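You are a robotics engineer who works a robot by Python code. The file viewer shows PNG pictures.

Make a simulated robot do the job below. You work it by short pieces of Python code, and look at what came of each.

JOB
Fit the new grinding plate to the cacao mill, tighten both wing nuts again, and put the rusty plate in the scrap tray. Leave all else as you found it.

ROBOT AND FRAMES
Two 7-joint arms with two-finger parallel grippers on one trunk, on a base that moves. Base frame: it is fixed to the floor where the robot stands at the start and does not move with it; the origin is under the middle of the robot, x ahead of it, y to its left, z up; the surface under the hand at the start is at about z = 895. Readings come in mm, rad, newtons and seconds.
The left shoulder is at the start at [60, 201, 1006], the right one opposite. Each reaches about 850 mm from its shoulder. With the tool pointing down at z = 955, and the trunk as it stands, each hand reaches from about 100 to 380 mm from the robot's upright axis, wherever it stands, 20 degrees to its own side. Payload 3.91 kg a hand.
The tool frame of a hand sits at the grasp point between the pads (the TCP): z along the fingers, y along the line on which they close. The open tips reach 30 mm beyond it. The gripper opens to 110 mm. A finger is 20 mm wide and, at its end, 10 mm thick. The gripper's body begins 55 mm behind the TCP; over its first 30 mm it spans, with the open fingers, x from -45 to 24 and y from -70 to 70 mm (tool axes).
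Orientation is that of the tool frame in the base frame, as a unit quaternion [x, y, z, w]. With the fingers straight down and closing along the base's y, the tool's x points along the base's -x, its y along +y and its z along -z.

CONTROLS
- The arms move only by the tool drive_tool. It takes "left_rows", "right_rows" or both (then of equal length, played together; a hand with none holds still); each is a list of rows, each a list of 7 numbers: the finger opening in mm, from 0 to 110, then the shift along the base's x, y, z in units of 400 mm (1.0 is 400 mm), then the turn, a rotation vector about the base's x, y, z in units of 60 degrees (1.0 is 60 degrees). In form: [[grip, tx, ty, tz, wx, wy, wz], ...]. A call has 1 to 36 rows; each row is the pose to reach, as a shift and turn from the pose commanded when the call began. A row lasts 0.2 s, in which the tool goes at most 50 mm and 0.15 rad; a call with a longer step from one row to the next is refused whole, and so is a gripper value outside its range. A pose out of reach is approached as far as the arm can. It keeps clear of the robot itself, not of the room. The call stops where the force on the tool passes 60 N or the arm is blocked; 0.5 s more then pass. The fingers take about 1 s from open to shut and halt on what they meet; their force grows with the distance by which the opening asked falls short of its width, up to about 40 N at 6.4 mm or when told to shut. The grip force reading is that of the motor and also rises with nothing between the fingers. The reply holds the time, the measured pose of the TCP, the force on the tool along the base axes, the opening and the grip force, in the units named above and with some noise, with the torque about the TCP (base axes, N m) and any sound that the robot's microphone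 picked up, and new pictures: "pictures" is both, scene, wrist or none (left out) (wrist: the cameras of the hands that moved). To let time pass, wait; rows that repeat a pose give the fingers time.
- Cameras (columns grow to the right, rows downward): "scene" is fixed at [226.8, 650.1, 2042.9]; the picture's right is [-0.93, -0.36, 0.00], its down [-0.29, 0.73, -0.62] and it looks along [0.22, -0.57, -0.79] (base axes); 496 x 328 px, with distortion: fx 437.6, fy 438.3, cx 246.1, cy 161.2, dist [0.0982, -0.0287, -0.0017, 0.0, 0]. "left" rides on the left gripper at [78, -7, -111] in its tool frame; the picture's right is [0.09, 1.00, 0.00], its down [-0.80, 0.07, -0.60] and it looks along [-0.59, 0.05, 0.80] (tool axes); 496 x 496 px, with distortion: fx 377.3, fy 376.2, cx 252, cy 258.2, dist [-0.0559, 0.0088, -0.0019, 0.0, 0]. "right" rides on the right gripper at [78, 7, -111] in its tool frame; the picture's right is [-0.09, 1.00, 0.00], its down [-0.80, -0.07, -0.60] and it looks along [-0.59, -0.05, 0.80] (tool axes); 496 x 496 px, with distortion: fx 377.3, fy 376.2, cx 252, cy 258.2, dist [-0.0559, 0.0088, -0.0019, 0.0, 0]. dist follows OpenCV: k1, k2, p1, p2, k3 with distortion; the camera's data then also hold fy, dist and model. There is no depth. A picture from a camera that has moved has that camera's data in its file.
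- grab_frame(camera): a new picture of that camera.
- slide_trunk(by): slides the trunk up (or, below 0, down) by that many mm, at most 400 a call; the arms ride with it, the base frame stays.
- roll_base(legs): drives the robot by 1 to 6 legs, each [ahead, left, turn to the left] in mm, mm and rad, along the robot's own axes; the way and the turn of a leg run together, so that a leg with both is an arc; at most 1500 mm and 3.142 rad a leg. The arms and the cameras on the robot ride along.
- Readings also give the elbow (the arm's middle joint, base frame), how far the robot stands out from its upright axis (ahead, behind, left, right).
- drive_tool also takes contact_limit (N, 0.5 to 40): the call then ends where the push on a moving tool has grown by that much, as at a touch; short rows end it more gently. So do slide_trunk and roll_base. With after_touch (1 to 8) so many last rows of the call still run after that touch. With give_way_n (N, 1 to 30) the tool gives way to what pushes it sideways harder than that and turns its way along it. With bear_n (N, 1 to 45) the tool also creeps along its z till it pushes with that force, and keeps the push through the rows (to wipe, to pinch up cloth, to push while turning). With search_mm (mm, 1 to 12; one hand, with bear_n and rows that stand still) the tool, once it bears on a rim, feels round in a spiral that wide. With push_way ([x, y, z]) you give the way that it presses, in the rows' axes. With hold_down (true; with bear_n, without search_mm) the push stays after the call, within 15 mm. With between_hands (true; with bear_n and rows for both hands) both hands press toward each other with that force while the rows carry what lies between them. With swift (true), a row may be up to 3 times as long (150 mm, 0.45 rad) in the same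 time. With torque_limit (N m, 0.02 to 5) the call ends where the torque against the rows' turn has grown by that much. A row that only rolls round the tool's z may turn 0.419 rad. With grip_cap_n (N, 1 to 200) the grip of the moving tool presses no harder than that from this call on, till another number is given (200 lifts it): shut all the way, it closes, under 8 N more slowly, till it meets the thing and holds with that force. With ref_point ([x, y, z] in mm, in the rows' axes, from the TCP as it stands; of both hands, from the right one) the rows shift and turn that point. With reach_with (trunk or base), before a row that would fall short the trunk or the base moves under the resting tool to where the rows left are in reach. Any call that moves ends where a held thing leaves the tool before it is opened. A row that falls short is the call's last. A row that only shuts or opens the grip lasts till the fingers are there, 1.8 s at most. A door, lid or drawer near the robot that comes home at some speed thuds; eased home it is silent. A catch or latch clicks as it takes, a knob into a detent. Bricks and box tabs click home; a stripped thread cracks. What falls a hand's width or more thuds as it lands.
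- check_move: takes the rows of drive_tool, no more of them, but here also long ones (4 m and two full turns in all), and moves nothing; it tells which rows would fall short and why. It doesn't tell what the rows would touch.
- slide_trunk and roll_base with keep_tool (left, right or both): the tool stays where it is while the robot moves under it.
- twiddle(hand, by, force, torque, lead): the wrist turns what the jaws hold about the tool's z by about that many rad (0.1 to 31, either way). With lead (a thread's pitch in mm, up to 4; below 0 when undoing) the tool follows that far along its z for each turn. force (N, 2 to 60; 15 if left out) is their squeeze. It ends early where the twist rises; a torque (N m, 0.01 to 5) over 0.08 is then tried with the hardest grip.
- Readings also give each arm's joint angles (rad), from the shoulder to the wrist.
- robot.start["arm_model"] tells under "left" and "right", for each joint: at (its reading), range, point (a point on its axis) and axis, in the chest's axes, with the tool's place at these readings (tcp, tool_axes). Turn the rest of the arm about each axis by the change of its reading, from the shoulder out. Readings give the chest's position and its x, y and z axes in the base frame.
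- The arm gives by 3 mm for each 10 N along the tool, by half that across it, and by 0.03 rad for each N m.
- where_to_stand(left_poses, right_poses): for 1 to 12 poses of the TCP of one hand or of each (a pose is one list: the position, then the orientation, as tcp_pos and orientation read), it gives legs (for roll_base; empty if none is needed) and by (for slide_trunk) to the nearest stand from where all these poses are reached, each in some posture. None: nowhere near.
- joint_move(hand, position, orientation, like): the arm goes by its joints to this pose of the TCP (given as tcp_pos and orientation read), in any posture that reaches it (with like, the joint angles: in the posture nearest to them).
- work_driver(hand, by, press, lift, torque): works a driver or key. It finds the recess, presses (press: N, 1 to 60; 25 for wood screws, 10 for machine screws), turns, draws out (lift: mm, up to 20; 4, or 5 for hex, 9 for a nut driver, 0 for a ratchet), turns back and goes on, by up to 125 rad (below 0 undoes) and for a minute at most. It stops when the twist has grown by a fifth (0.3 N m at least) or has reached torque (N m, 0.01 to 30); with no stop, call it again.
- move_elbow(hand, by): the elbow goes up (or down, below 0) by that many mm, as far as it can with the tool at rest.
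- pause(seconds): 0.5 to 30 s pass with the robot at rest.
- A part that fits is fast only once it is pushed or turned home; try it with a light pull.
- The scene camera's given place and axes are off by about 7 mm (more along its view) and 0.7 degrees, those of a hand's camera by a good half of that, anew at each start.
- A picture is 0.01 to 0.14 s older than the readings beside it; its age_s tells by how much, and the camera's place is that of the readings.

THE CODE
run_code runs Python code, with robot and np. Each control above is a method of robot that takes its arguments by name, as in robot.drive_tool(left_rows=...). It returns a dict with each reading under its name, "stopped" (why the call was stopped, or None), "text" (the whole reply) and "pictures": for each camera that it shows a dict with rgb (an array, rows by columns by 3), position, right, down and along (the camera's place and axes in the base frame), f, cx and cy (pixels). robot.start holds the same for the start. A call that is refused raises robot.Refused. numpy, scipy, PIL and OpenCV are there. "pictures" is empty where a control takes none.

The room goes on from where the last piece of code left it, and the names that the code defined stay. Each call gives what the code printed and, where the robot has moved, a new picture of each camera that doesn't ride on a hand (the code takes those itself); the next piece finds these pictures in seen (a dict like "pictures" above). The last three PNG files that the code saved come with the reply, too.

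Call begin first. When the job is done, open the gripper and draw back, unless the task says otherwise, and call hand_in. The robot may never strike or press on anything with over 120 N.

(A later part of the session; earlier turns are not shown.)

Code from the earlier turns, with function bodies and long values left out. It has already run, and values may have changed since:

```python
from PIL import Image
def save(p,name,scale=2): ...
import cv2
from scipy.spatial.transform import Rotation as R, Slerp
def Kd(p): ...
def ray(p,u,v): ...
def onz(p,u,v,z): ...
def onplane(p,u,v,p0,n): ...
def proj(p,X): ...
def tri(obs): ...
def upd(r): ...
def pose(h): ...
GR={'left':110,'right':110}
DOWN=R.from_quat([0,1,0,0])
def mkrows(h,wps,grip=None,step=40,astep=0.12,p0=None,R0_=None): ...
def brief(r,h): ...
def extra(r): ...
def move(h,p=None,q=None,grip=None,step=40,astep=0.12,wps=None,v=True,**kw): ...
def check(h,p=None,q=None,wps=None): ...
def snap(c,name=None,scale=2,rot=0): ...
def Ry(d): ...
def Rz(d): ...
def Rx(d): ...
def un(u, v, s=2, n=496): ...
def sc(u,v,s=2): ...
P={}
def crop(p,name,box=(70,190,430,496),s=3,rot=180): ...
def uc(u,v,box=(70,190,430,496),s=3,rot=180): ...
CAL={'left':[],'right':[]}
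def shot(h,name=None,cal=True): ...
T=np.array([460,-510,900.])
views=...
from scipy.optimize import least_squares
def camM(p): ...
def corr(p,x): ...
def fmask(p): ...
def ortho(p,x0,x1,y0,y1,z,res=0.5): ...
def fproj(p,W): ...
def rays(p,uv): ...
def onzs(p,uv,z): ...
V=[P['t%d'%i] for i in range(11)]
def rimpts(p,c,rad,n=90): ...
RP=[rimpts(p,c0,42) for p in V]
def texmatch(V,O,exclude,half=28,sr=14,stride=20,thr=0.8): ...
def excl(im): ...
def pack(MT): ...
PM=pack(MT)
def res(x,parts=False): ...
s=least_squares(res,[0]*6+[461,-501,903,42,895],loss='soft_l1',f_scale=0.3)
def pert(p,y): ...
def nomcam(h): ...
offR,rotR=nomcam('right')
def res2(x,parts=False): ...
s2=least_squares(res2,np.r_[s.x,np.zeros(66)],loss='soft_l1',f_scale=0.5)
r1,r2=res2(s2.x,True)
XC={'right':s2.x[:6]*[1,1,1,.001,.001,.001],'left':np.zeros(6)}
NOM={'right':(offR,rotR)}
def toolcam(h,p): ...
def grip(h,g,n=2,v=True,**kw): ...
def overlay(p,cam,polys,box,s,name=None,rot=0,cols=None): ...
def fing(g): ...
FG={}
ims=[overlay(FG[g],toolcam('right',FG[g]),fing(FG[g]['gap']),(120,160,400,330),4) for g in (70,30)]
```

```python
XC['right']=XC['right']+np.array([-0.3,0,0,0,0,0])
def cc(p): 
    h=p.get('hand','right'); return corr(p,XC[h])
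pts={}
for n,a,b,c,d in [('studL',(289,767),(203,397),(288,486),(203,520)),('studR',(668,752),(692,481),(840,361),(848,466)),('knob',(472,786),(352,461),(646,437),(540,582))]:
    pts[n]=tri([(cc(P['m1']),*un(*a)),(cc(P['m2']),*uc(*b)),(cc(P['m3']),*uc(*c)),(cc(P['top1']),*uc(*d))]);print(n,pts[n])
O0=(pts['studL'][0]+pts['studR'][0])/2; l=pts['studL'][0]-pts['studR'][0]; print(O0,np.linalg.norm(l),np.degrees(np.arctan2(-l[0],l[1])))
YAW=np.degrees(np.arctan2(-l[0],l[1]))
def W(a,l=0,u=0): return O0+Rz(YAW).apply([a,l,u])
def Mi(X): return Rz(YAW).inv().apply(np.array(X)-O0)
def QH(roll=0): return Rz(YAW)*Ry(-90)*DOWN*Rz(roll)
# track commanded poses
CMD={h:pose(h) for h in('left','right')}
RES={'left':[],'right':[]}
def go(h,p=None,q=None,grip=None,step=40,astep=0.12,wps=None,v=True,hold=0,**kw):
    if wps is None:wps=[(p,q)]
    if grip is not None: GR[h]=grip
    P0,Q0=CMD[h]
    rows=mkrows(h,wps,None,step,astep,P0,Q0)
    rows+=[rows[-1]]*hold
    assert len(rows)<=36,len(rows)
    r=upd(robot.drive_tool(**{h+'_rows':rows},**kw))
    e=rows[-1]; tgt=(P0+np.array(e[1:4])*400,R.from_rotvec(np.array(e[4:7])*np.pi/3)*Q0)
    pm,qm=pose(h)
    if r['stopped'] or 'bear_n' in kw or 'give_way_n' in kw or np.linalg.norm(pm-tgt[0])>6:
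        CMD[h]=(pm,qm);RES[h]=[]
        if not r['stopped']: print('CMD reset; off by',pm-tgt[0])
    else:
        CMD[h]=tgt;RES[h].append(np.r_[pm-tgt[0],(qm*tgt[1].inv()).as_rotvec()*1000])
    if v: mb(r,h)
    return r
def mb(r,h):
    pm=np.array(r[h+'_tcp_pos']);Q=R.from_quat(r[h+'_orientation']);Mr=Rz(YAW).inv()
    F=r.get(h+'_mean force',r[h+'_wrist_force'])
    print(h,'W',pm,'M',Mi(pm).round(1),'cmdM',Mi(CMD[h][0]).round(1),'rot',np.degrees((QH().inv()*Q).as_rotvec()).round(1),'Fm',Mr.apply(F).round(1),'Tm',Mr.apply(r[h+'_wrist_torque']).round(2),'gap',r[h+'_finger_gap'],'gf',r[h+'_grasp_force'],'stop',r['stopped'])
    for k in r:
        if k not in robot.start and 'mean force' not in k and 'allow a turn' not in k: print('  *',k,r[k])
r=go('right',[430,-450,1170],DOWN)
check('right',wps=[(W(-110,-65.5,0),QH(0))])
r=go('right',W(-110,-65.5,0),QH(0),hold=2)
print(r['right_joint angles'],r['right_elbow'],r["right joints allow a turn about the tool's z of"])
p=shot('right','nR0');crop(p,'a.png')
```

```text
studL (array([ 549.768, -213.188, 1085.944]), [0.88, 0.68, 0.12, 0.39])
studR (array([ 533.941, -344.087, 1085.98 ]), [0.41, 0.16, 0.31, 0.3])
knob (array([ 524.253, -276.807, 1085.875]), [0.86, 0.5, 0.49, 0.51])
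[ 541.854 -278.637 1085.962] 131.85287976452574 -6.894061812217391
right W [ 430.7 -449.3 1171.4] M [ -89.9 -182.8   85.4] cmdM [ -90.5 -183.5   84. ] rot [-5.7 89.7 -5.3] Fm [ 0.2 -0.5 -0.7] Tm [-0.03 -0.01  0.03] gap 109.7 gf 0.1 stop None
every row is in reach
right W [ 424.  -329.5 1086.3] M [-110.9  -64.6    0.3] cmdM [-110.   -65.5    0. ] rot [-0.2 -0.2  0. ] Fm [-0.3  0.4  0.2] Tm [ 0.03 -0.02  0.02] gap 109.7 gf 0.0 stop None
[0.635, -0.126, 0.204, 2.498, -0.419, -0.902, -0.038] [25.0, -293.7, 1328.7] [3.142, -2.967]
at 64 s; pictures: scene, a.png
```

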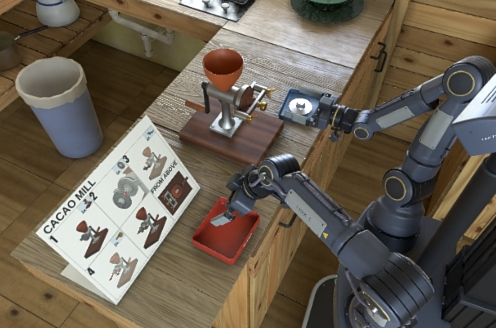

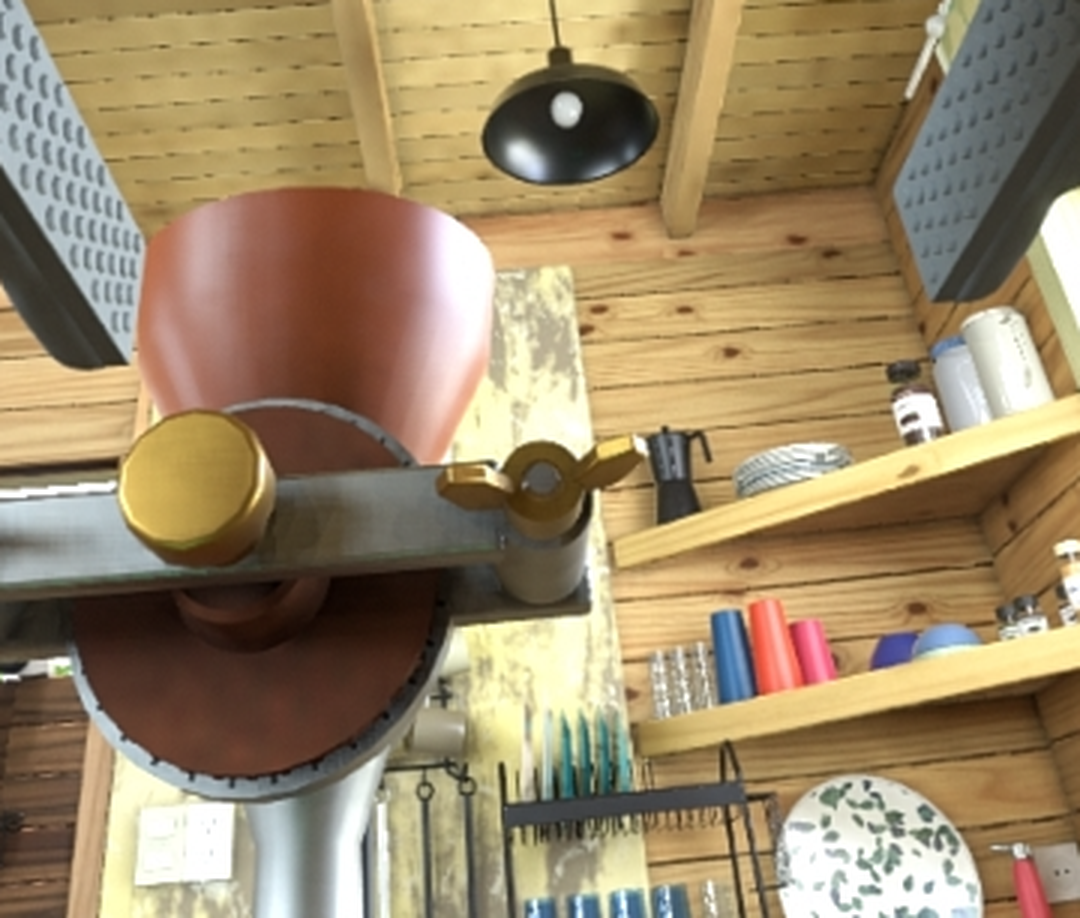

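```python
def PQ(p,q): return [float(x) for x in list(p)+list(q.as_quat())]
check('left',wps=[(W(-120,150,50),QH(0)),(W(-120,0,0),QH(90)),(W(-10,0,0),QH(90))])
check('left',wps=[(W(-120,150,50),QH(0)),(W(-120,0,0),QH(-90)),(W(-10,0,0),QH(-90))])
check('right',wps=[(W(-110,66,0),QH(0)),(W(-30,66,0),QH(0)),(W(-30,66,0),QH(160)),(W(-30,66,0),QH(0)),(W(-30,66,0),QH(-160))])
check('right',wps=[(W(-110,66,0),QH(0)),([480,-60,1050],DOWN),([480,-60,930],DOWN),([480,-60,1050],DOWN),([512,77,1050],DOWN),([512,77,940],DOWN)])
print(robot.where_to_stand(left_poses=[PQ(W(-10,0,0),QH(90)),PQ(W(-120,0,0),QH(90))],right_poses=[PQ(W(-130,66,0),QH(0)),PQ([512,77,940],DOWN),PQ([460,-500,940],DOWN)])['text'])
```

```text
left hand would fall short: row 13, 14, 15 (row 13: the arm would meet the other arm; short by 16.0 mm and 0.157 rad; the last pose is in reach with the trunk moved by -100.0 mm; with reach_with the robot looks for a place from which the rows are in reach)
left hand would fall short: row 11, 12, 13, 14, 15 (row 11: the arm would meet the other arm; short by 22.0 mm and 0.227 rad; the last pose is in reach with the trunk moved by -100.0 mm; with reach_with the robot looks for a place from which the rows are in reach)
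Traceback (most recent call last):
  File "code18", line 5, in <module>
    check('right',wps=[(W(-110,66,0),QH(0)),(W(-30,66,0),QH(0)),(W(-30,66,0),QH(160)),(W(-30,66,0),QH(0)),(W(-30,66,0),QH(-160))])
    ~~~~~^^^^^^^^^^^^^^^^^^^^^^^^^^^^^^^^^^^^^^^^^^^^^^^^^^^^^^^^^^^^^^^^^^^^^^^^^^^^^^^^^^^^^^^^^^^^^^^^^^^^^^^^^^^^^^^^^^^^^^^^^
  File "code3", line 43, in check
    r=robot.check_move(**{h+'_rows':rows}); print(r['text']); return r
Refused: the rows must be a list of 1 to 36 entries
at 64 s; pictures: scene
```

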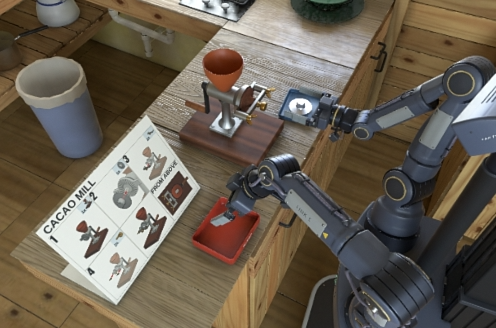

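```python
def check(h,p=None,q=None,wps=None):
    if wps is None:wps=[(p,q)]
    rows=mkrows(h,wps,None,100,0.4,*CMD[h])
    r=robot.check_move(**{h+'_rows':rows}); print(len(rows),r['text']); return r
check('right',wps=[(W(-110,66,0),QH(0)),(W(-30,66,0),QH(0)),(W(-30,66,0),QH(160)),(W(-30,66,0),QH(0)),(W(-30,66,0),QH(-160))])
check('right',wps=[(W(-110,66,0),QH(0)),([480,-60,1050],DOWN),([480,-60,930],DOWN),([480,-60,1050],DOWN)])
check('right',wps=[(W(-140,0,0),QH(0))])
print(robot.where_to_stand(left_poses=[PQ(W(-10,0,0),QH(90)),PQ(W(-120,0,0),QH(90))],right_poses=[PQ(W(-130,66,0),QH(0)),PQ([512,77,940],DOWN),PQ([460,-500,940],DOWN)])['text'])
```

```text
24 every row is in reach
10 every row is in reach
1 every row is in reach
legs: [[75.0, -150.0, 0.0]]
by: 100.0
at 64 s; pictures: scene
```

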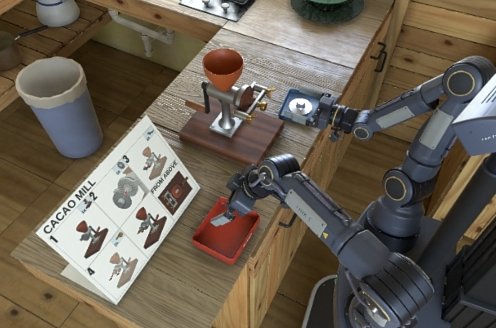

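```python
def check2(wl,wr):
    a=mkrows('left',wl,None,100,0.4,*CMD['left']);b=mkrows('right',wr,None,100,0.4,*CMD['right'])
    n=max(len(a),len(b));a+=[a[-1]]*(n-len(a));b+=[b[-1]]*(n-len(b))
    print(n,robot.check_move(left_rows=a,right_rows=b)['text'])
for ro in (90,-90,0,170):
    check2([(W(-120,200,50),QH(0)),(W(-120,150,0),QH(ro)),(W(-120,0,0),QH(ro)),(W(10,0,0),QH(ro))],[([400,-560,1120],Ry(-45)*DOWN)])
check2([([400,400,1150],Ry(-45)*DOWN)],[([450,-200,1100],Ry(-45)*DOWN),([480,-60,1050],DOWN),([512,77,1050],DOWN),([512,77,935],DOWN)])
```

```text
11 every row is in reach
11 left hand would fall short: row 7, 8, 9, 10, 11 (row 7: joint 5, 7 at its end (1 is at the shoulder); short by 6.0 mm and 0.122 rad; the last pose is in reach with the trunk moved by -100.0 mm; with reach_with the robot looks for a place from which the rows are in reach)
8 every row is in reach
15 every row is in reach
8 every row is in reach
at 64 s; pictures: scene
```

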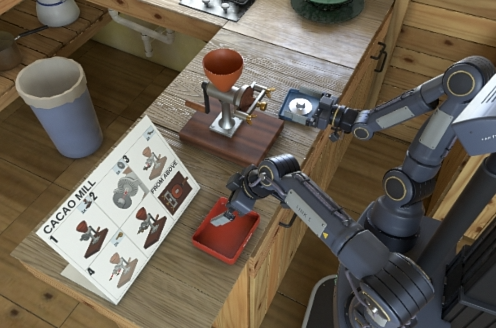

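```python
def roll(h,p,r0,r1,QF=None,**kw):
    QF=QF or QH
    n=max(1,int(np.ceil(abs(r1-r0)/90)))
    return go(h,wps=[(p,QF(r0+(r1-r0)*i/n)) for i in range(1,n+1)],astep=0.3,**kw)
def cshot(h,name=None):
    p=shot(h,name,cal=False); p['cmd']=CMD[h]; return p
def best(p):
    # camera pose from the mean of its two noisy readings
    h=p['hand'];off,rot=NOM[h]
    Q1=R.from_matrix(camM(p))*rot.inv();Q=R.concatenate([Q1,R.from_quat(p['q'])]).mean()
    t=(p['position']-Q1.apply(off)+p['tcp'])/2
    d=dict(p);d['position']=t+Q.apply(off);d['right'],d['down'],d['along']=(Q*rot).as_matrix().T
    return corr(d,XC[h])
def zoom(p,X,half=50,s=6,polys=[],cols=None,cam=None):
    cam=cam or best(p);u,v=fproj(cam,X)[0];x0=int(np.clip(round(u)-half,0,496-2*half));y0=int(np.clip(round(v)-half,0,496-2*half))
    return overlay(p,cam,polys,(x0,y0,x0+2*half,y0+2*half),s,cols=cols),(x0,y0)
def circ(a,l,u,rad,n=48): return [W(a,l+rad*np.cos(t),u+rad*np.sin(t)) for t in np.linspace(0,2*np.pi,n+1)]
def grid(ims,nc,name='a.png'):
    ims=list(ims)
    while len(ims)%nc: ims.append(ims[0]*0)
    Image.fromarray(np.vstack([np.hstack(ims[i:i+nc]) for i in range(0,len(ims),nc)])).save(name)
pn=W(-65,-65.9,0)
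r=go('right',pn,QH(0),grip=64,hold=2);cur=0
for ro in (-90,0,90,160):
    r=roll('right',pn,cur,ro,hold=1);cur=ro
    cshot('right','nR%d'%ro)
zs=[zoom(P['nR%d'%ro],W(0,-65.9,0),55,6,[circ(0,-65.9,0,8),[W(0,-65.9,0)]]) for ro in(-90,0,90,160)]
print([z[1] for z in zs]);grid([z[0] for z in zs],2)
print(np.array(RES['right']))
```

```text
right W [ 469.6 -335.3 1087.3] M [-64.9 -64.9   1.3] cmdM [-65.  -65.9   0. ] rot [-0.4 -0.   0. ] Fm [ 0.3 -0.   0.2] Tm [-0.01  0.02 -0.01] gap 63.8 gf 0.0 stop None
right W [ 469.5 -335.1 1087.4] M [-65.1 -64.7   1.4] cmdM [-65.  -65.9   0. ] rot [ -0.5  -0.1 -90. ] Fm [ 0.  -0.4 -1.4] Tm [ 0.04 -0.02  0.  ] gap 63.8 gf 0.1 stop None
right W [ 469.4 -335.2 1087.6] M [-65.1 -64.9   1.6] cmdM [-65.  -65.9   0. ] rot [-0.2 -0.3  0.2] Fm [ 0.5  0.8 -0.6] Tm [-0.03 -0.01 -0.04] gap 63.8 gf 0.0 stop None
right W [ 469.6 -335.  1087.8] M [-65.  -64.6   1.8] cmdM [-65.  -65.9   0. ] rot [ 0.1 -0.3 90.1] Fm [-0.2  0.3  0.4] Tm [-0.    0.03 -0.03] gap 63.8 gf 0.0 stop None
right W [ 469.7 -335.6 1087. ] M [-64.8 -65.2   1. ] cmdM [-65.  -65.9   0. ] rot [  0.1  -0.3 160.1] Fm [ 0.2 -0.5 -0.4] Tm [0.01 0.03 0.04] gap 63.8 gf 0.1 stop None
[(195, 120), (192, 122), (191, 125), (194, 126)]
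[[ 0.7    0.7    1.4    4.    -4.     2.   ]
 [-0.787  0.96   0.338 -0.17  -2.823  4.307]
 [ 0.186  0.959  1.338 -0.    -0.     7.131]
 [ 0.086  1.159  1.438  0.24   3.99   6.334]
 [-0.014  1.059  1.638  2.483 -5.816  4.307]
 [ 0.186  1.259  1.838  1.876 -2.117 -3.765]
 [ 0.286  0.659  1.038  1.592  1.071 -3.481]]
at 74 s; pictures: scene, a.png
```

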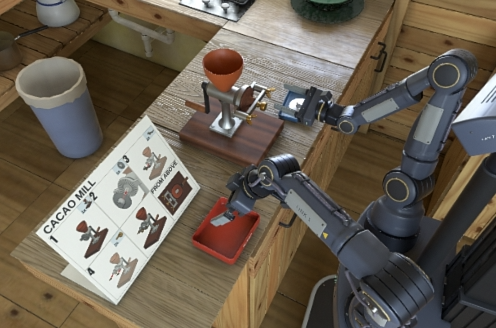

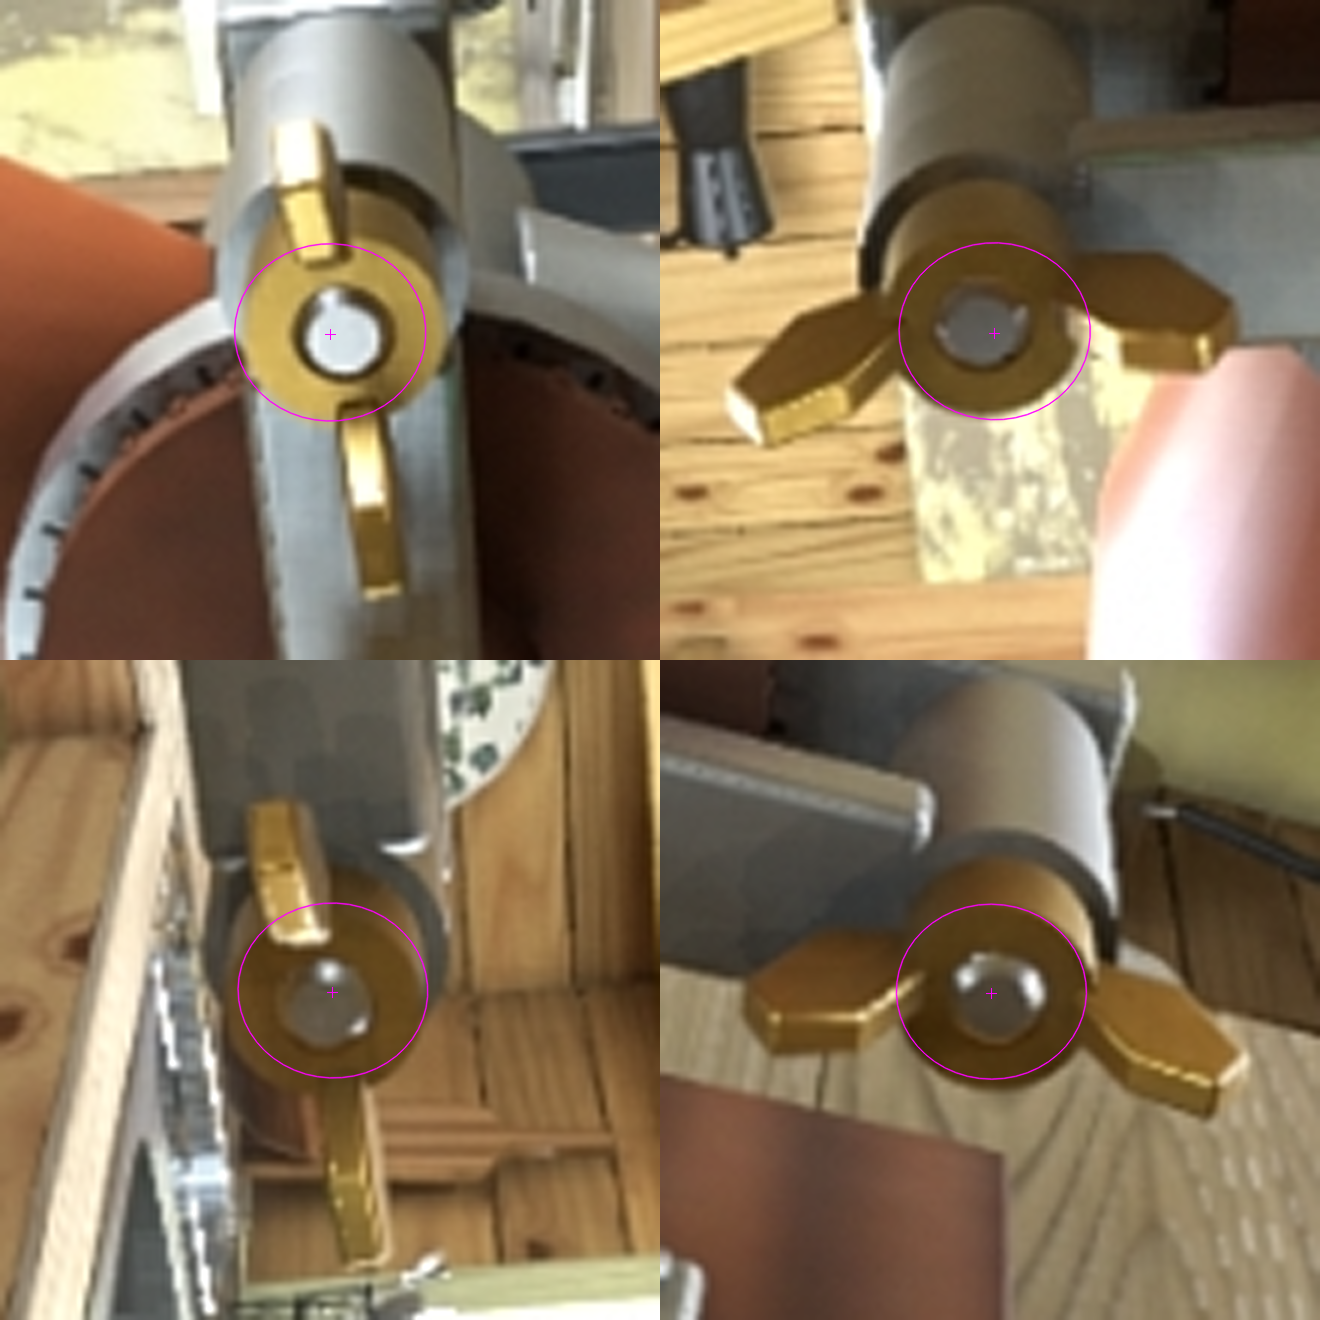

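```python
def cmdcam(p,dp=np.zeros(3),dr=np.zeros(3)):
    h=p['hand'];off,rot=NOM[h];t,Q=p['cmd'];Q=R.from_rotvec(dr*.001)*Q;t=t+dp
    d=dict(p);d['position']=t+Q.apply(off);d['right'],d['down'],d['along']=(Q*rot).as_matrix().T
    return corr(d,XC[h])
def zp(z,u,v,s=6,tile=660): return ((u%tile)+.5)/s-.5+z[1][0],((v%tile)+.5)/s-.5+z[1][1]
ims=[P['nR%d'%ro] for ro in(-90,0,90,160)]
m=np.mean(RES['right'][2:],0);print(m)
def tz(obs,f): 
    X,e=tri([(f(ims[i]),*zp(zs[i],*o)) for i,o in enumerate(obs) if o]); return Mi(X).round(2),e
for f in (best,lambda p:cmdcam(p,m[:3],m[3:]),cmdcam):
    print('centre',tz([(344,332),(982,324),(324,1002),(997,999)],f))
    print('outer wing far tip',tz([(300,195),(762,428),(360,1195),(1215,1100)],f),'widest',tz([(300,130),(728,405),(365,1258),(1245,1068)],f))
    print('inner wing far tip',tz([(372,505),(1208,355),(280,870),(775,1035)],f),'widest',tz([(380,590),(1237,320),(275,808),(746,1000)],f))
for p in ims:
    off,rot=NOM['right'];Q1=R.from_matrix(camM(p))*rot.inv();print(p['position']-Q1.apply(off)-p['cmd'][0],(Q1*p['cmd'][1].inv()).as_rotvec()*1000)
```

```text
[ 0.146  1.019  1.458  1.238 -0.574  2.105]
centre (array([ -0.14, -66.53,  -0.84]), [0.59, 0.32, 0.14, 0.48])
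outer wing far tip (array([-10.49, -83.06,   1.  ]), [0.88, 1.9, 2.9, 1.75]) widest (array([ -7.69, -87.15,   1.1 ]), [1.15, 0.65, 0.47, 1.22])
inner wing far tip (array([ -9.01, -50.54,  -2.45]), [3.33, 2.45, 0.63, 2.14]) widest (array([ -8.07, -46.1 ,  -2.53]), [0.51, 0.53, 0.46, 0.44])
centre (array([  0.98, -66.21,  -0.43]), [0.32, 0.3, 0.43, 0.51])
outer wing far tip (array([ -9.53, -82.88,   1.4 ]), [0.39, 2.01, 3.04, 1.58]) widest (array([ -6.65, -87.01,   1.5 ]), [0.31, 0.59, 0.77, 0.98])
inner wing far tip (array([ -8.12, -50.08,  -2.03]), [4.16, 2.79, 0.83, 2.82]) widest (array([ -7.12, -45.59,  -2.12]), [0.62, 0.21, 0.62, 0.54])
centre (array([  0.95, -67.38,  -1.91]), [0.32, 0.3, 0.43, 0.51])
outer wing far tip (array([ -9.59, -84.02,  -0.05]), [0.39, 2.01, 3.04, 1.58]) widest (array([ -6.72, -88.16,   0.05]), [0.31, 0.59, 0.77, 0.98])
inner wing far tip (array([ -8.12, -51.23,  -3.54]), [4.16, 2.79, 0.83, 2.82]) widest (array([ -7.11, -46.74,  -3.63]), [0.62, 0.21, 0.62, 0.54])
[0.913 2.248 0.   ] [1.122 2.409 8.307]
[ 1.739 -0.26   1.063] [-2.237 -4.79   2.89 ]
[ 0.501 -0.58   0.943] [-0.551 -1.315 -2.618]
[ 1.744 -0.195  0.327] [-0.482  1.57  -1.918]
at 74 s; pictures: none, as the robot has not moved
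```

```python
CMD['right']=(CMD['right'][0]+m[:3],R.from_rotvec(m[3:]*.001*0.6)*CMD['right'][1]);RES['right']=[]
pn=W(-65,65.9,0)
r=go('right',W(-80,-66,0),QH(160),v=False)
r=go('right',W(-80,66,0),QH(160),v=False);cur=160
for ro in (160,90,0,-90):
    r=roll('right',pn,cur,ro,hold=1);cur=ro
    cshot('right','nL%d'%ro)
zs=[zoom(P['nL%d'%ro],W(0,65.9,0),55,6,[circ(0,65.9,0,8),[W(0,65.9,0)]]) for ro in(-90,0,90,160)]
print([z[1] for z in zs]);grid([z[0] for z in zs],2)
print(np.array(RES['right']))
```

```text
right W [ 486.2 -205.3 1085.8] M [-64.1  66.1  -0.2] cmdM [-65.   65.9   0. ] rot [  0.6  -0.6 160. ] Fm [ 0.  -0.2  0.7] Tm [ 0.03  0.02 -0.01] gap 63.8 gf 0.0 stop None
right W [ 486.2 -205.  1085.5] M [-64.1  66.4  -0.5] cmdM [-65.   65.9   0. ] rot [-0.1 -0.7 90.1] Fm [-0.7 -0.3  0.5] Tm [-0.01 -0.    0.02] gap 63.8 gf 0.0 stop None
right W [ 485.7 -205.5 1085.6] M [-64.5  65.9  -0.4] cmdM [-65.   65.9   0. ] rot [-0.2 -0.2  0. ] Fm [-0.5  1.  -0.1] Tm [ 0.01  0.02 -0.02] gap 63.8 gf 0.1 stop None
right W [ 485.2 -205.4 1085.6] M [-65.   65.9  -0.4] cmdM [-65.   65.9   0. ] rot [ -0.4  -0.1 -90.2] Fm [-0.3  0.8 -0.4] Tm [ 0.   -0.01 -0.03] gap 63.8 gf 0.1 stop None
[(191, 123), (193, 125), (192, 123), (194, 123)]
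[[ 0.39  -0.342 -0.962  0.187  0.909 -4.856]
 [-0.555 -0.488 -0.562  0.492  5.979 -8.616]
 [ 0.966  0.112 -0.162  0.492  5.979 -8.616]
 [ 0.966  0.412 -0.462  0.457 -9.039 -6.696]
 [ 0.466 -0.088 -0.362 -0.17  -2.823  4.307]
 [-0.034  0.012 -0.362 -2.814  3.174  5.278]]
at 84 s; pictures: scene, a.png
```

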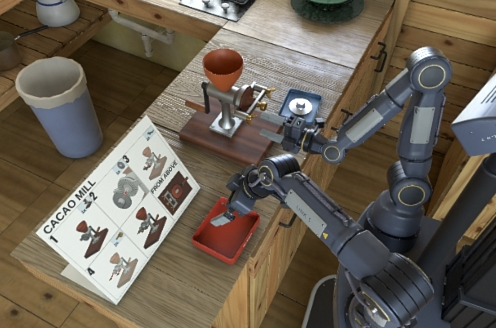

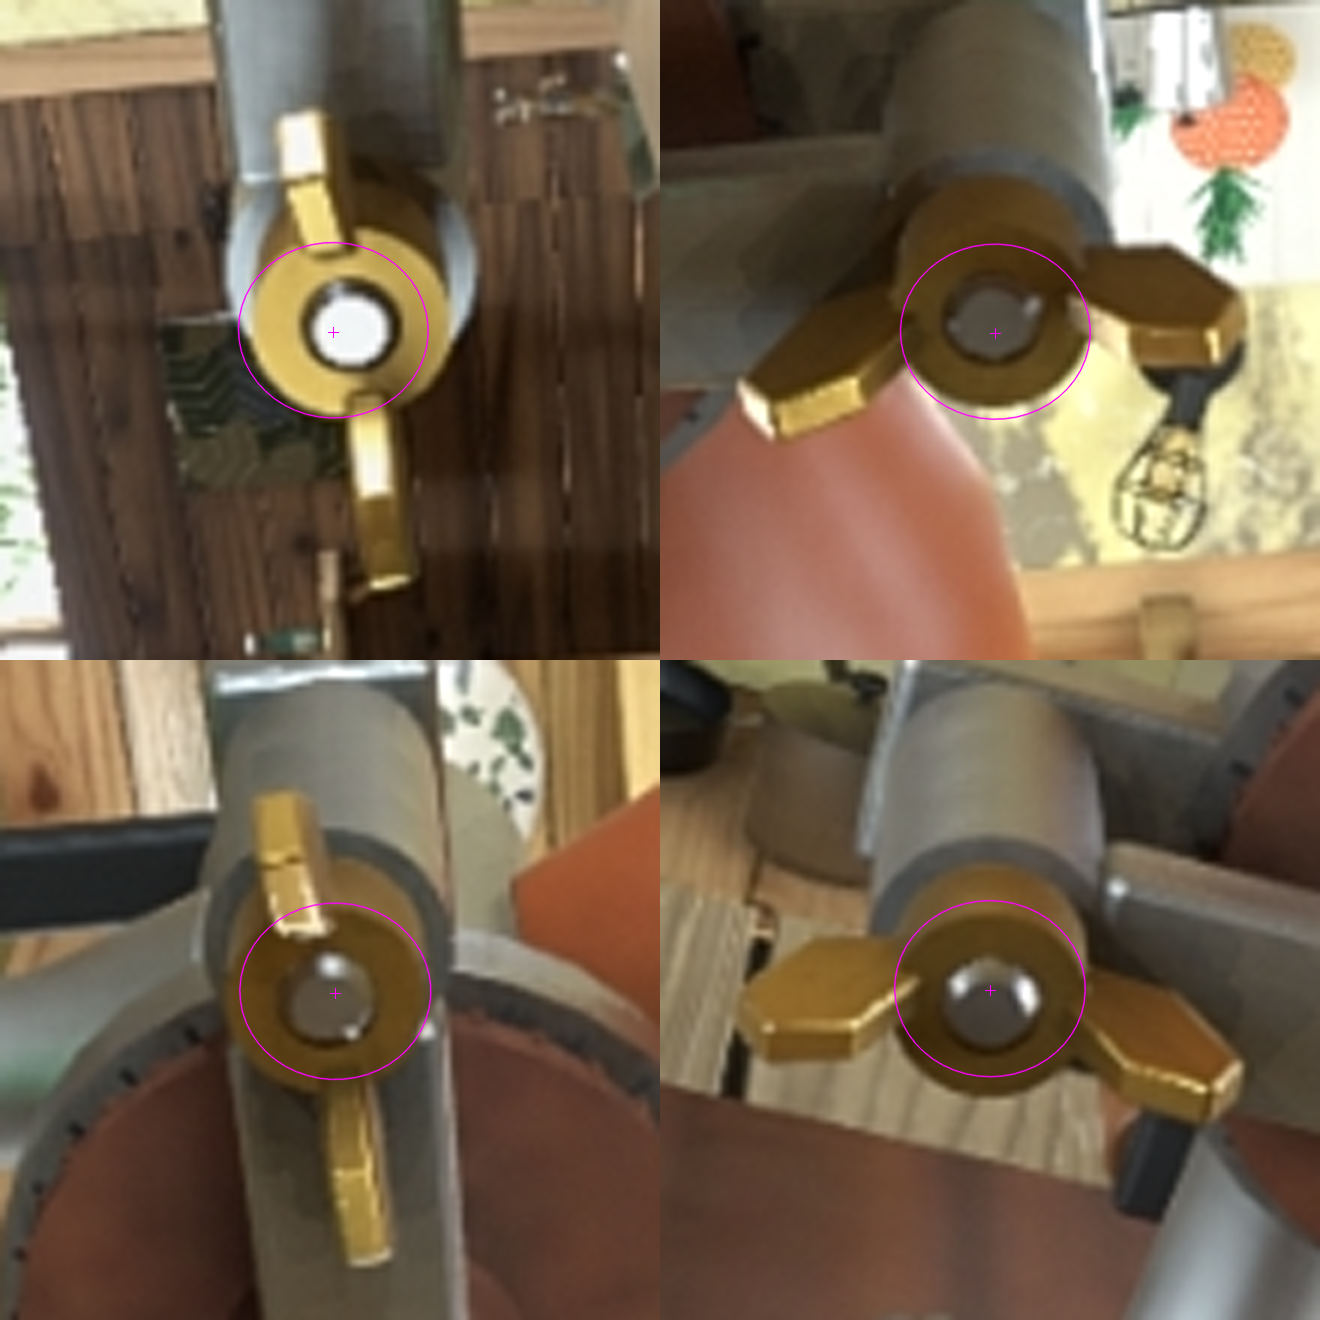

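```python
ims=[P['nL%d'%ro] for ro in(-90,0,90,160)]
for f in (best,cmdcam):
    print('centre',tz([(350,322),(992,318),(328,1000),(992,1003)],f))
    print('w1',tz([(302,118),(740,395),(368,1255),(1243,1072)],f))
    print('w2',tz([(388,580),(1245,312),(280,798),(742,1003)],f))
top=best(P['top1']) if 'cmd' in P['top1'] or 'tcp' in P['top1'] else cc(P['top1'])
def onu(cam,uv,u): return Mi(onz(cam,*uv,O0[2]+u)).round(1)
for n,uv,u in [('bar FL top',(245,447),9),('bar BL top',(247,408),9),('bar FR',(800,398),9),('bar BR',(795,365),9),('ear L front',(163,272),11),('ear R front',(846,216),11),('sleeve L end',(160,470),0),('sleeve R end',(885,405),0),('sleeve L base',(172,295),0),('sleeve R base',(842,243),0),('knobL',(470,575),0),('knobR',(607,562),0),('knobLb',(470,525),0),('knobRb',(605,515),0),('hubL',(445,372),0),('hubLb',(437,315),0),('hubRb',(593,305),0),('plateL',(328,285),0),('plateR',(695,260),0)]:
    print(n,onu(top,uc(*uv),u))
for n,obs in [('bar top left front',[('m2',(258,360)),('m3',(308,417)),('top1',(245,447))]),('bar top right front',[('m2',(678,408)),('m3',(775,322)),('top1',(800,398))]),('foot FR',[('m2',(797,893)),('m3',(622,770))]),('foot FL',[('m2',(497,785)),('m3',(318,895))])]:
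    X,e=tri([(cc(P[k]),*uc(*uv)) for k,uv in obs]);print(n,Mi(X).round(1),e)
for uv in [(168,843),(900,768),(230,63),(716,32)]:
    print(Mi(onz(top,*uc(*uv),935)))
```

```text
centre (array([ 0.34, 65.41, -1.15]), [0.38, 0.38, 0.55, 0.08])
w1 (array([-6.64, 44.6 ,  0.77]), [0.6, 0.25, 0.44, 0.56])
w2 (array([-7.4, 86. , -2.9]), [0.13, 0.65, 0.62, 0.25])
centre (array([ 1.21, 65.37, -0.68]), [0.73, 0.31, 0.7, 0.32])
w1 (array([-6.01, 44.45,  1.25]), [0.44, 0.22, 1.04, 0.53])
w2 (array([-6.52, 86.09, -2.46]), [0.91, 0.24, 0.59, 0.21])
bar FL top [11.5 56.3  9. ]
bar BL top [19.9 56.3  9. ]
bar FR [ 12.4 -57.    9. ]
bar BR [ 19.8 -57.7   9. ]
ear L front [52.5 76.2 11. ]
ear R front [ 54.2 -77.   11. ]
sleeve L end [11.5 75.6  0. ]
sleeve R end [ 12.9 -77.6   0. ]
sleeve L base [52.8 77.   0. ]
sleeve R base [ 53.5 -78.5   0. ]
knobL [-14.7  12.9   0. ]
knobR [-14.5 -14.    0. ]
knobLb [-4.9 12.4  0. ]
knobRb [ -5.2 -14.8   0. ]
hubL [28.8 15.8  0. ]
hubLb [42.8 16.9  0. ]
hubRb [ 42.3 -18.2   0. ]
plateL [52.5 41.4  0. ]
plateR [ 52.  -43.2   0. ]
bar top left front [11.6 57.5  8.1] [0.79, 0.77, 1.04]
bar top right front [ 12.4 -57.    8.8] [0.23, 0.24, 0.4]
foot FR [  82.7  -48.3 -142.2] [1.23, 1.23]
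foot FL [  82.    48.1 -143.2] [0.22, 0.22]
[ -42.631  107.797 -150.962]
[ -41.374 -108.499 -150.962]
[ 254.072  108.318 -150.962]
[ 253.891 -107.678 -150.962]
at 84 s; pictures: none, as the robot has not moved
```

```python
NUT={'L':np.array([0.9,65.4,-0.8]),'R':np.array([0.9,-66.2,-0.45])}
def NP(k,a): return W(a,NUT[k][1],NUT[k][2])
r=roll('right',NP('L',-60),-90,-5,grip=56,v=False)
r=go('right',NP('L',-28),QH(-5),step=8,hold=2,contact_limit=6)
p1=cshot('right')
def grip(h,g,n=3,v=True,**kw):
    GR[h]=g
    r=upd(robot.drive_tool(**{h+'_rows':[[g,0,0,0,0,0,0]]*n},**kw))
    if v:mb(r,h)
    return r
def rest(h='right',t=0.6):
    r=upd(robot.pause(seconds=t));mb(r,h);return r
r=grip('right',30)
r=rest()
p2=cshot('right')
def tview(p,box=(150,140,350,300),s=5): return overlay(p,toolcam(p['hand'],p),[[[0,0,21]]],box,s)
Image.fromarray(np.vstack([tview(p1),tview(p2)])).save('a.png')
```

```text
right W [ 522.1 -210.5 1084.4] M [-27.8  65.3  -1.6] cmdM [-28.   65.4  -0.8] rot [-0.5 -0.1 -5.3] Fm [ 0.2 -0.1 -0.3] Tm [-0.05  0.   -0.02] gap 55.8 gf 0.1 stop None
right W [ 522.3 -210.1 1084.3] M [-27.6  65.7  -1.7] cmdM [-28.   65.4  -0.8] rot [-0.3 -0.4 -4.9] Fm [0.6 0.2 1. ] Tm [ 0.05 -0.07  0.06] gap 40.2 gf 39.8 stop None
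right W [ 522.3 -210.1 1084.3] M [-27.6  65.7  -1.7] cmdM [-28.   65.4  -0.8] rot [-0.3 -0.4 -4.9] Fm [1.1 0.4 1.7] Tm [ 0.04 -0.08  0.08] gap 40.2 gf 40.0 stop None
at 91 s; pictures: scene, a.png
```

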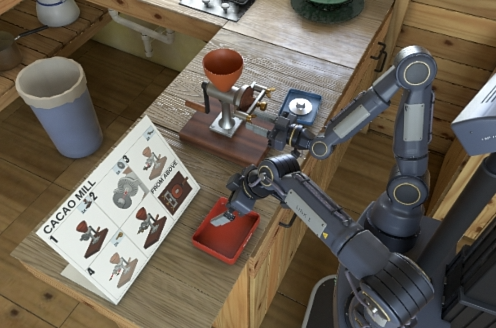

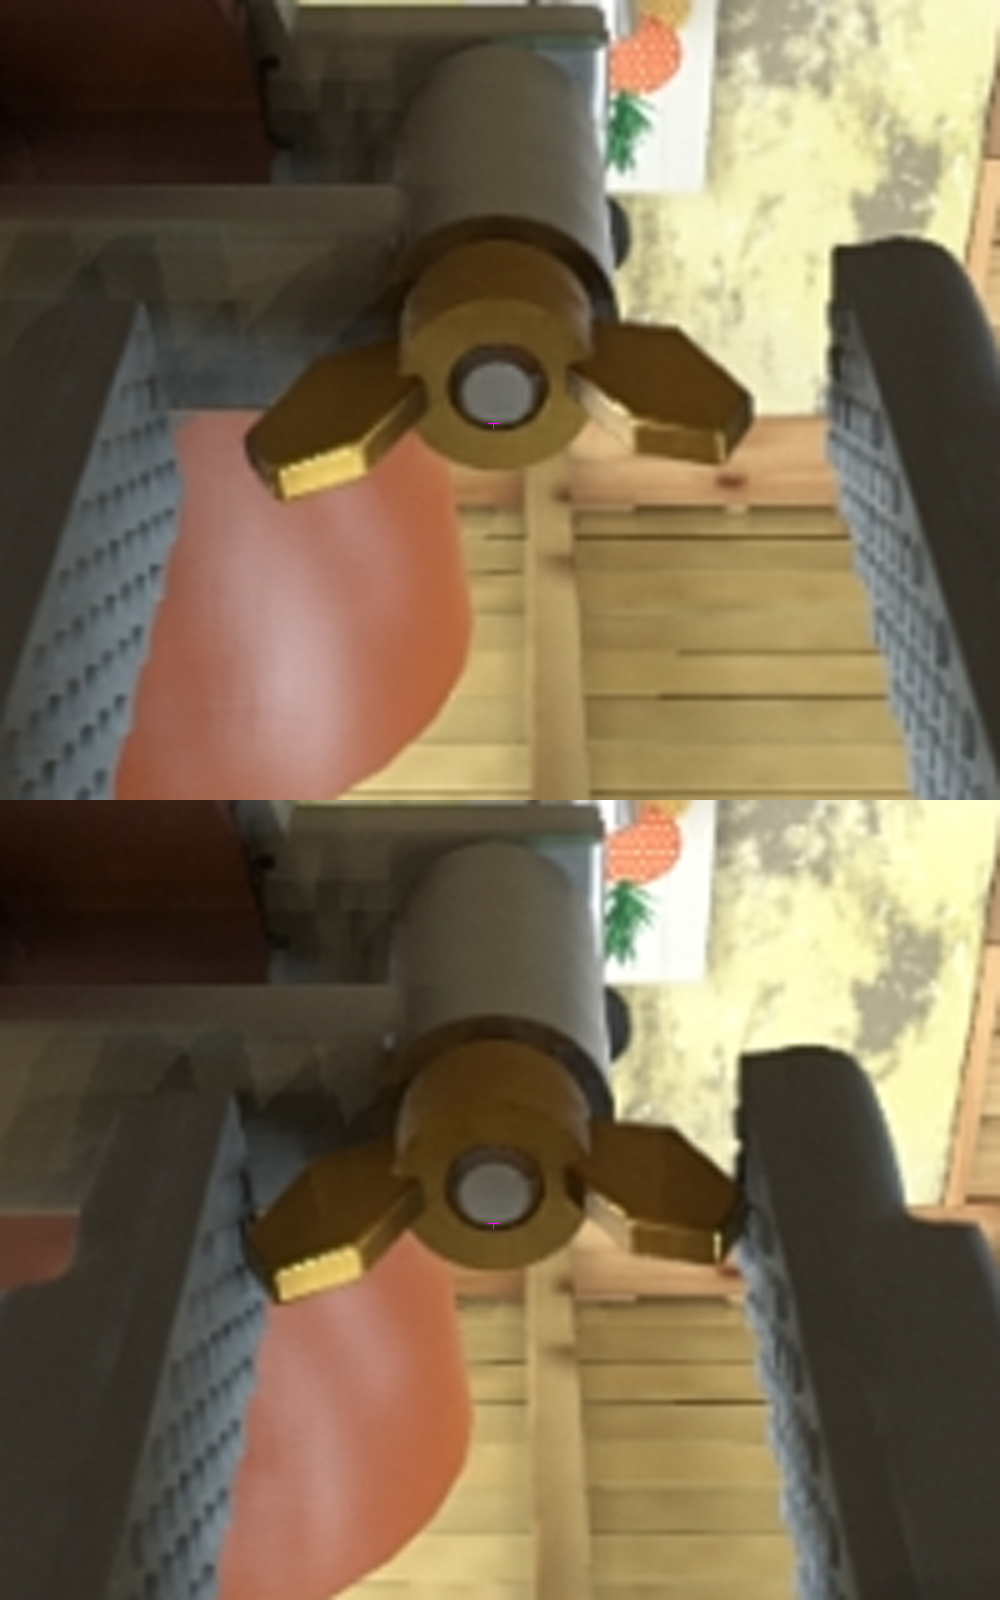

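```python
def FT(r,h='right'):
    Mr=Rz(YAW).inv();return Mr.apply(r.get(h+'_mean force',r[h+'_wrist_force'])),Mr.apply(r[h+'_wrist_torque'])
def rollnow(h='right'):
    Q=pose(h)[1];y=(QH().inv()*Q).apply([0,1,0]);return np.degrees(np.arctan2(-y[0],y[1]))
cur=-5
for i in range(16):
    cur-=1.5 if i<10 else 4
    r=go('right',NP('L',-28),QH(cur),hold=1,v=False)
    F,Tq=FT(r);print(cur,round(rollnow(),1),F.round(1),Tq.round(2),r['right_finger_gap'],r['stopped'],[ (k,r[k]) for k in r if 'sound' in k or 'hear' in k])
    if abs(Tq[0])>1.2 or r['stopped']:break
p2=cshot('right');Image.fromarray(tview(p2)).save('a.png')
```

```text
-6.5 -6.4 [1.5 2.4 0.7] [ 0.06 -0.02 -0.06] 40.2 None []
-8.0 -7.8 [0.8 1.6 2.5] [ 0.06 -0.02  0.  ] 40.2 None []
-9.5 -9.6 [2.  2.6 1.7] [ 0.05 -0.04  0.  ] 40.2 None []
-11.0 -10.7 [-0.2  1.1  2.3] [ 0.06 -0.05  0.02] 40.2 None []
-12.5 -12.2 [-0.5  0.7  2.8] [ 0.06 -0.14 -0.04] 40.2 None []
-14.0 -14.0 [-0.4  0.8  3. ] [ 0.06 -0.09 -0.01] 40.2 None []
-15.5 -15.5 [0.2 1.4 3.3] [ 0.08 -0.04  0.04] 40.2 None []
-17.0 -16.9 [-0.7  0.8  2.7] [ 0.06 -0.08  0.22] 40.2 None []
-18.5 -18.3 [-0.9  2.2  0.4] [0.06 0.05 0.  ] 40.2 None []
-20.0 -20.1 [ 0.4  2.1 -0.7] [ 0.   -0.03 -0.01] 40.2 None []
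-24.0 -24.0 [0.1 0.9 0.9] [ 0.03 -0.07  0.01] 40.2 None []
-28.0 -28.4 [0.5 2.3 2.8] [ 0.05 -0.09 -0.02] 40.2 None []
-32.0 -32.3 [0.3 0.7 3.2] [0.01 0.   0.01] 40.2 None []
-36.0 -36.3 [-1.   0.5  3.6] [-0.03  0.02  0.06] 40.2 None []
-40.0 -40.2 [-0.2  2.   2.2] [ 0.05 -0.13  0.08] 40.2 None []
-44.0 -44.1 [-1.3  0.9  4.3] [0.01 0.07 0.21] 40.2 None []
at 99 s; pictures: scene, a.png
```

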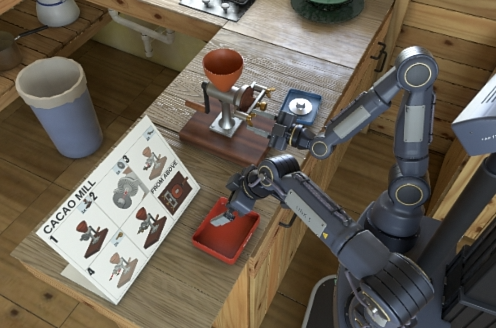

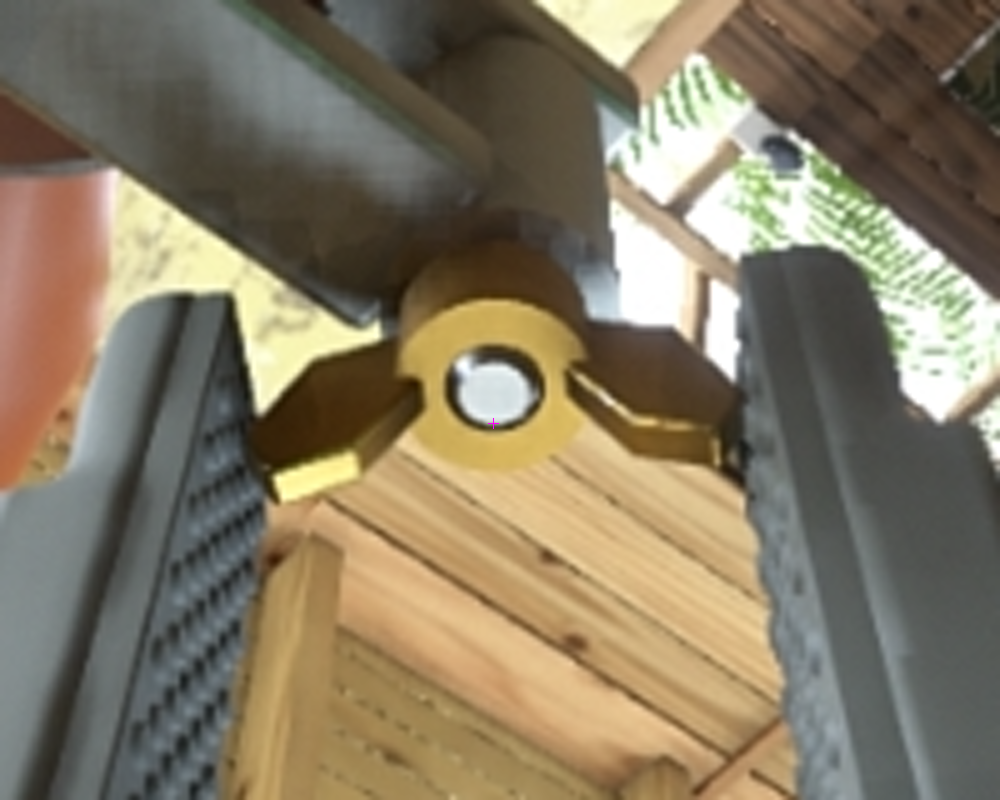

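```python
def turn(k,a0,a1,r0,r1,dstep=15,hold=2,**kw):
    n=max(1,int(np.ceil(abs(r1-r0)/dstep)))
    wps=[(NP(k,a0+(a1-a0)*i/n),QH(r0+(r1-r0)*i/n)) for i in range(1,n+1)]
    return go('right',wps=wps,astep=0.41,hold=hold,v=False,**kw)
def pr(tag,r):
    F,Tq=FT(r);print(tag,'a %.1f'%Mi(r['right_tcp_pos'])[0],'roll %.1f'%rollnow(),F.round(1),Tq.round(2),r['right_finger_gap'],r['stopped'] or '',[(k,r[k]) for k in r if k not in robot.start and 'mean force' not in k and 'allow a' not in k] or '')
    return F,Tq
A=-28.;total=-39
r=turn('L',A,A-0.2,cur,-95);total+=-95-cur;cur=-95;A-=0.2;pr('turned',r)
def pull(k,d=2.0):
    r0=upd(robot.pause(seconds=0.5));F0,_=FT(r0)
    r=go('right',NP(k,A-d),None,step=1,hold=3,v=False);F,_=pr('  pull',r)
    return F[0]-F0[0],F0[0],F[0]
print(pull('L'))
r=go('right',NP('L',A),None,hold=1,v=False)
r=grip('right',52,2,v=False)
r=turn('L',A,A,cur,85,dstep=22,hold=1);cur=85
r=grip('right',30,3,v=False);pr('gripped',r)
p1=cshot('right')
r=turn('L',A,A-0.6,cur,-95,hold=3);total-=180;cur=-95;A-=0.6;pr('turned',r)
p2=cshot('right')
print(pull('L'))
r=go('right',NP('L',A),None,hold=1,v=False)
Image.fromarray(np.vstack([tview(p1),tview(p2)])).save('a.png')
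```

```text
turned a -27.7 roll -94.7 [-1.   1.3  3.7] [ 0.04 -0.1   0.01] 40.2  
  pull a -27.7 roll -94.8 [4.7 1.7 2.6] [ 0.04 -0.1   0.04] 40.2  
(np.float64(6.047619133204888), np.float64(-1.3051568183282303), np.float64(4.742462314876658))
gripped a -28.9 roll 85.1 [ 0.2 -0.2  1.1] [-0.01 -0.08  0.02] 40.6  
turned a -27.7 roll -95.1 [-1.4  2.6  2.6] [ 0.02 -0.12  0.04] 40.6  
  pull a -27.7 roll -95.0 [4.  2.8 2.4] [ 0.04 -0.07  0.06] 40.6  
(np.float64(5.745086427683306), np.float64(-1.7769111744443393), np.float64(3.9681752532389667))
at 114 s; pictures: scene, a.png
```

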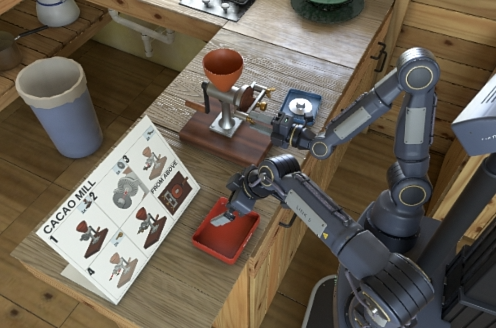

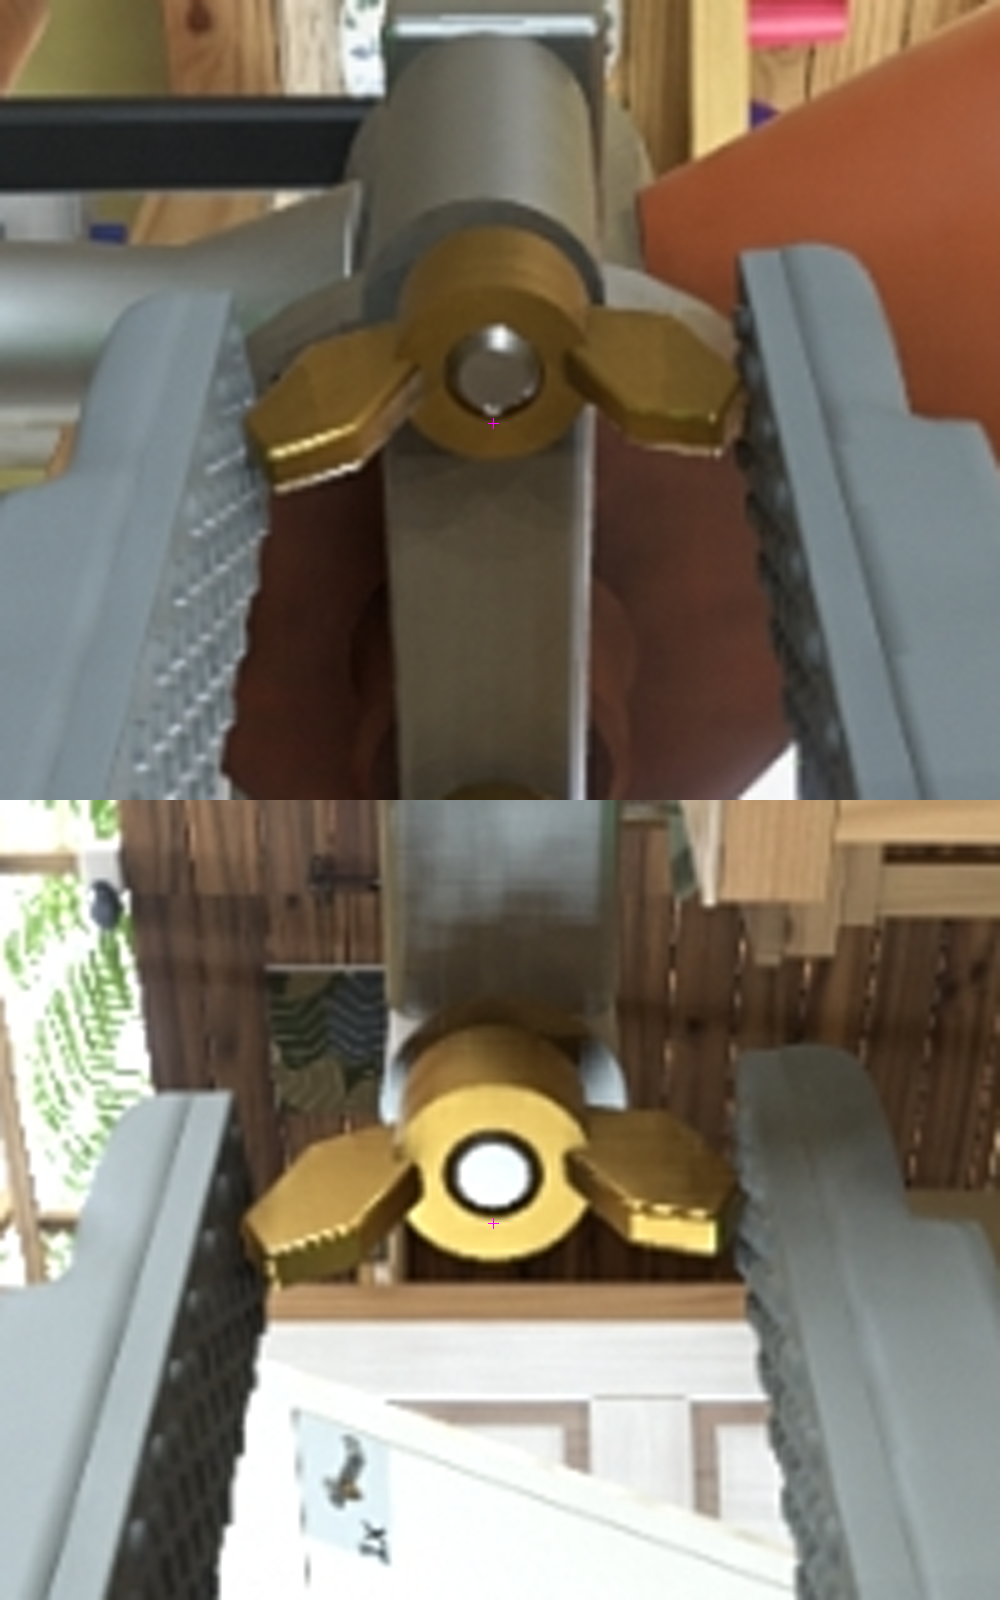

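```python
NUT['L']+=[0,0.2,0.3]
def undo(k,n,lead=0.75):
    global A,cur,total
    ims=[];free=False
    for i in range(n):
        r=grip('right',52,2,v=False)
        r=turn(k,A,A,cur,85,dstep=22,hold=1);cur=85
        r=grip('right',30,3,v=False);pr('gripped',r)
        if not 38<r['right_finger_gap']<43:break
        r=turn(k,A,A-lead,cur,-95,hold=3);total-=180;cur=-95;A-=lead;pr('turned %d A=%.2f'%(total,A),r)
        d=pull(k);ims.append(tview(cshot('right'),s=3))
        if d[0]<3.5: free=True;print('free?',d);break
        r=go('right',NP(k,A),None,hold=1,v=False)
    grid(ims,2);return free
undo('L',4)
```

```text
gripped a -28.8 roll 85.1 [ 0.  -0.2  0.5] [-0.01 -0.    0.01] 40.3  
turned -450 A=-29.55 a -30.2 roll -95.2 [0.9 3.3 2. ] [ 0.02 -0.12  0.11] 40.3  
  pull a -30.2 roll -95.4 [6.5 3.8 2. ] [ 0.06 -0.07  0.05] 40.3  
gripped a -27.9 roll 85.0 [ 0.5 -0.5  1.7] [ 0.06 -0.05 -0.04] 40.7  
turned -630 A=-30.30 a -30.5 roll -95.4 [1. 3. 2.] [ 0.01 -0.16  0.02] 40.7  
  pull a -30.5 roll -95.4 [4.1 2.8 2.1] [ 0.02 -0.12  0.08] 40.7  
free? (np.float64(3.3510121337638568), np.float64(0.7919356807774492), np.float64(4.142947814541306))
at 134 s; pictures: scene, a.png
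```

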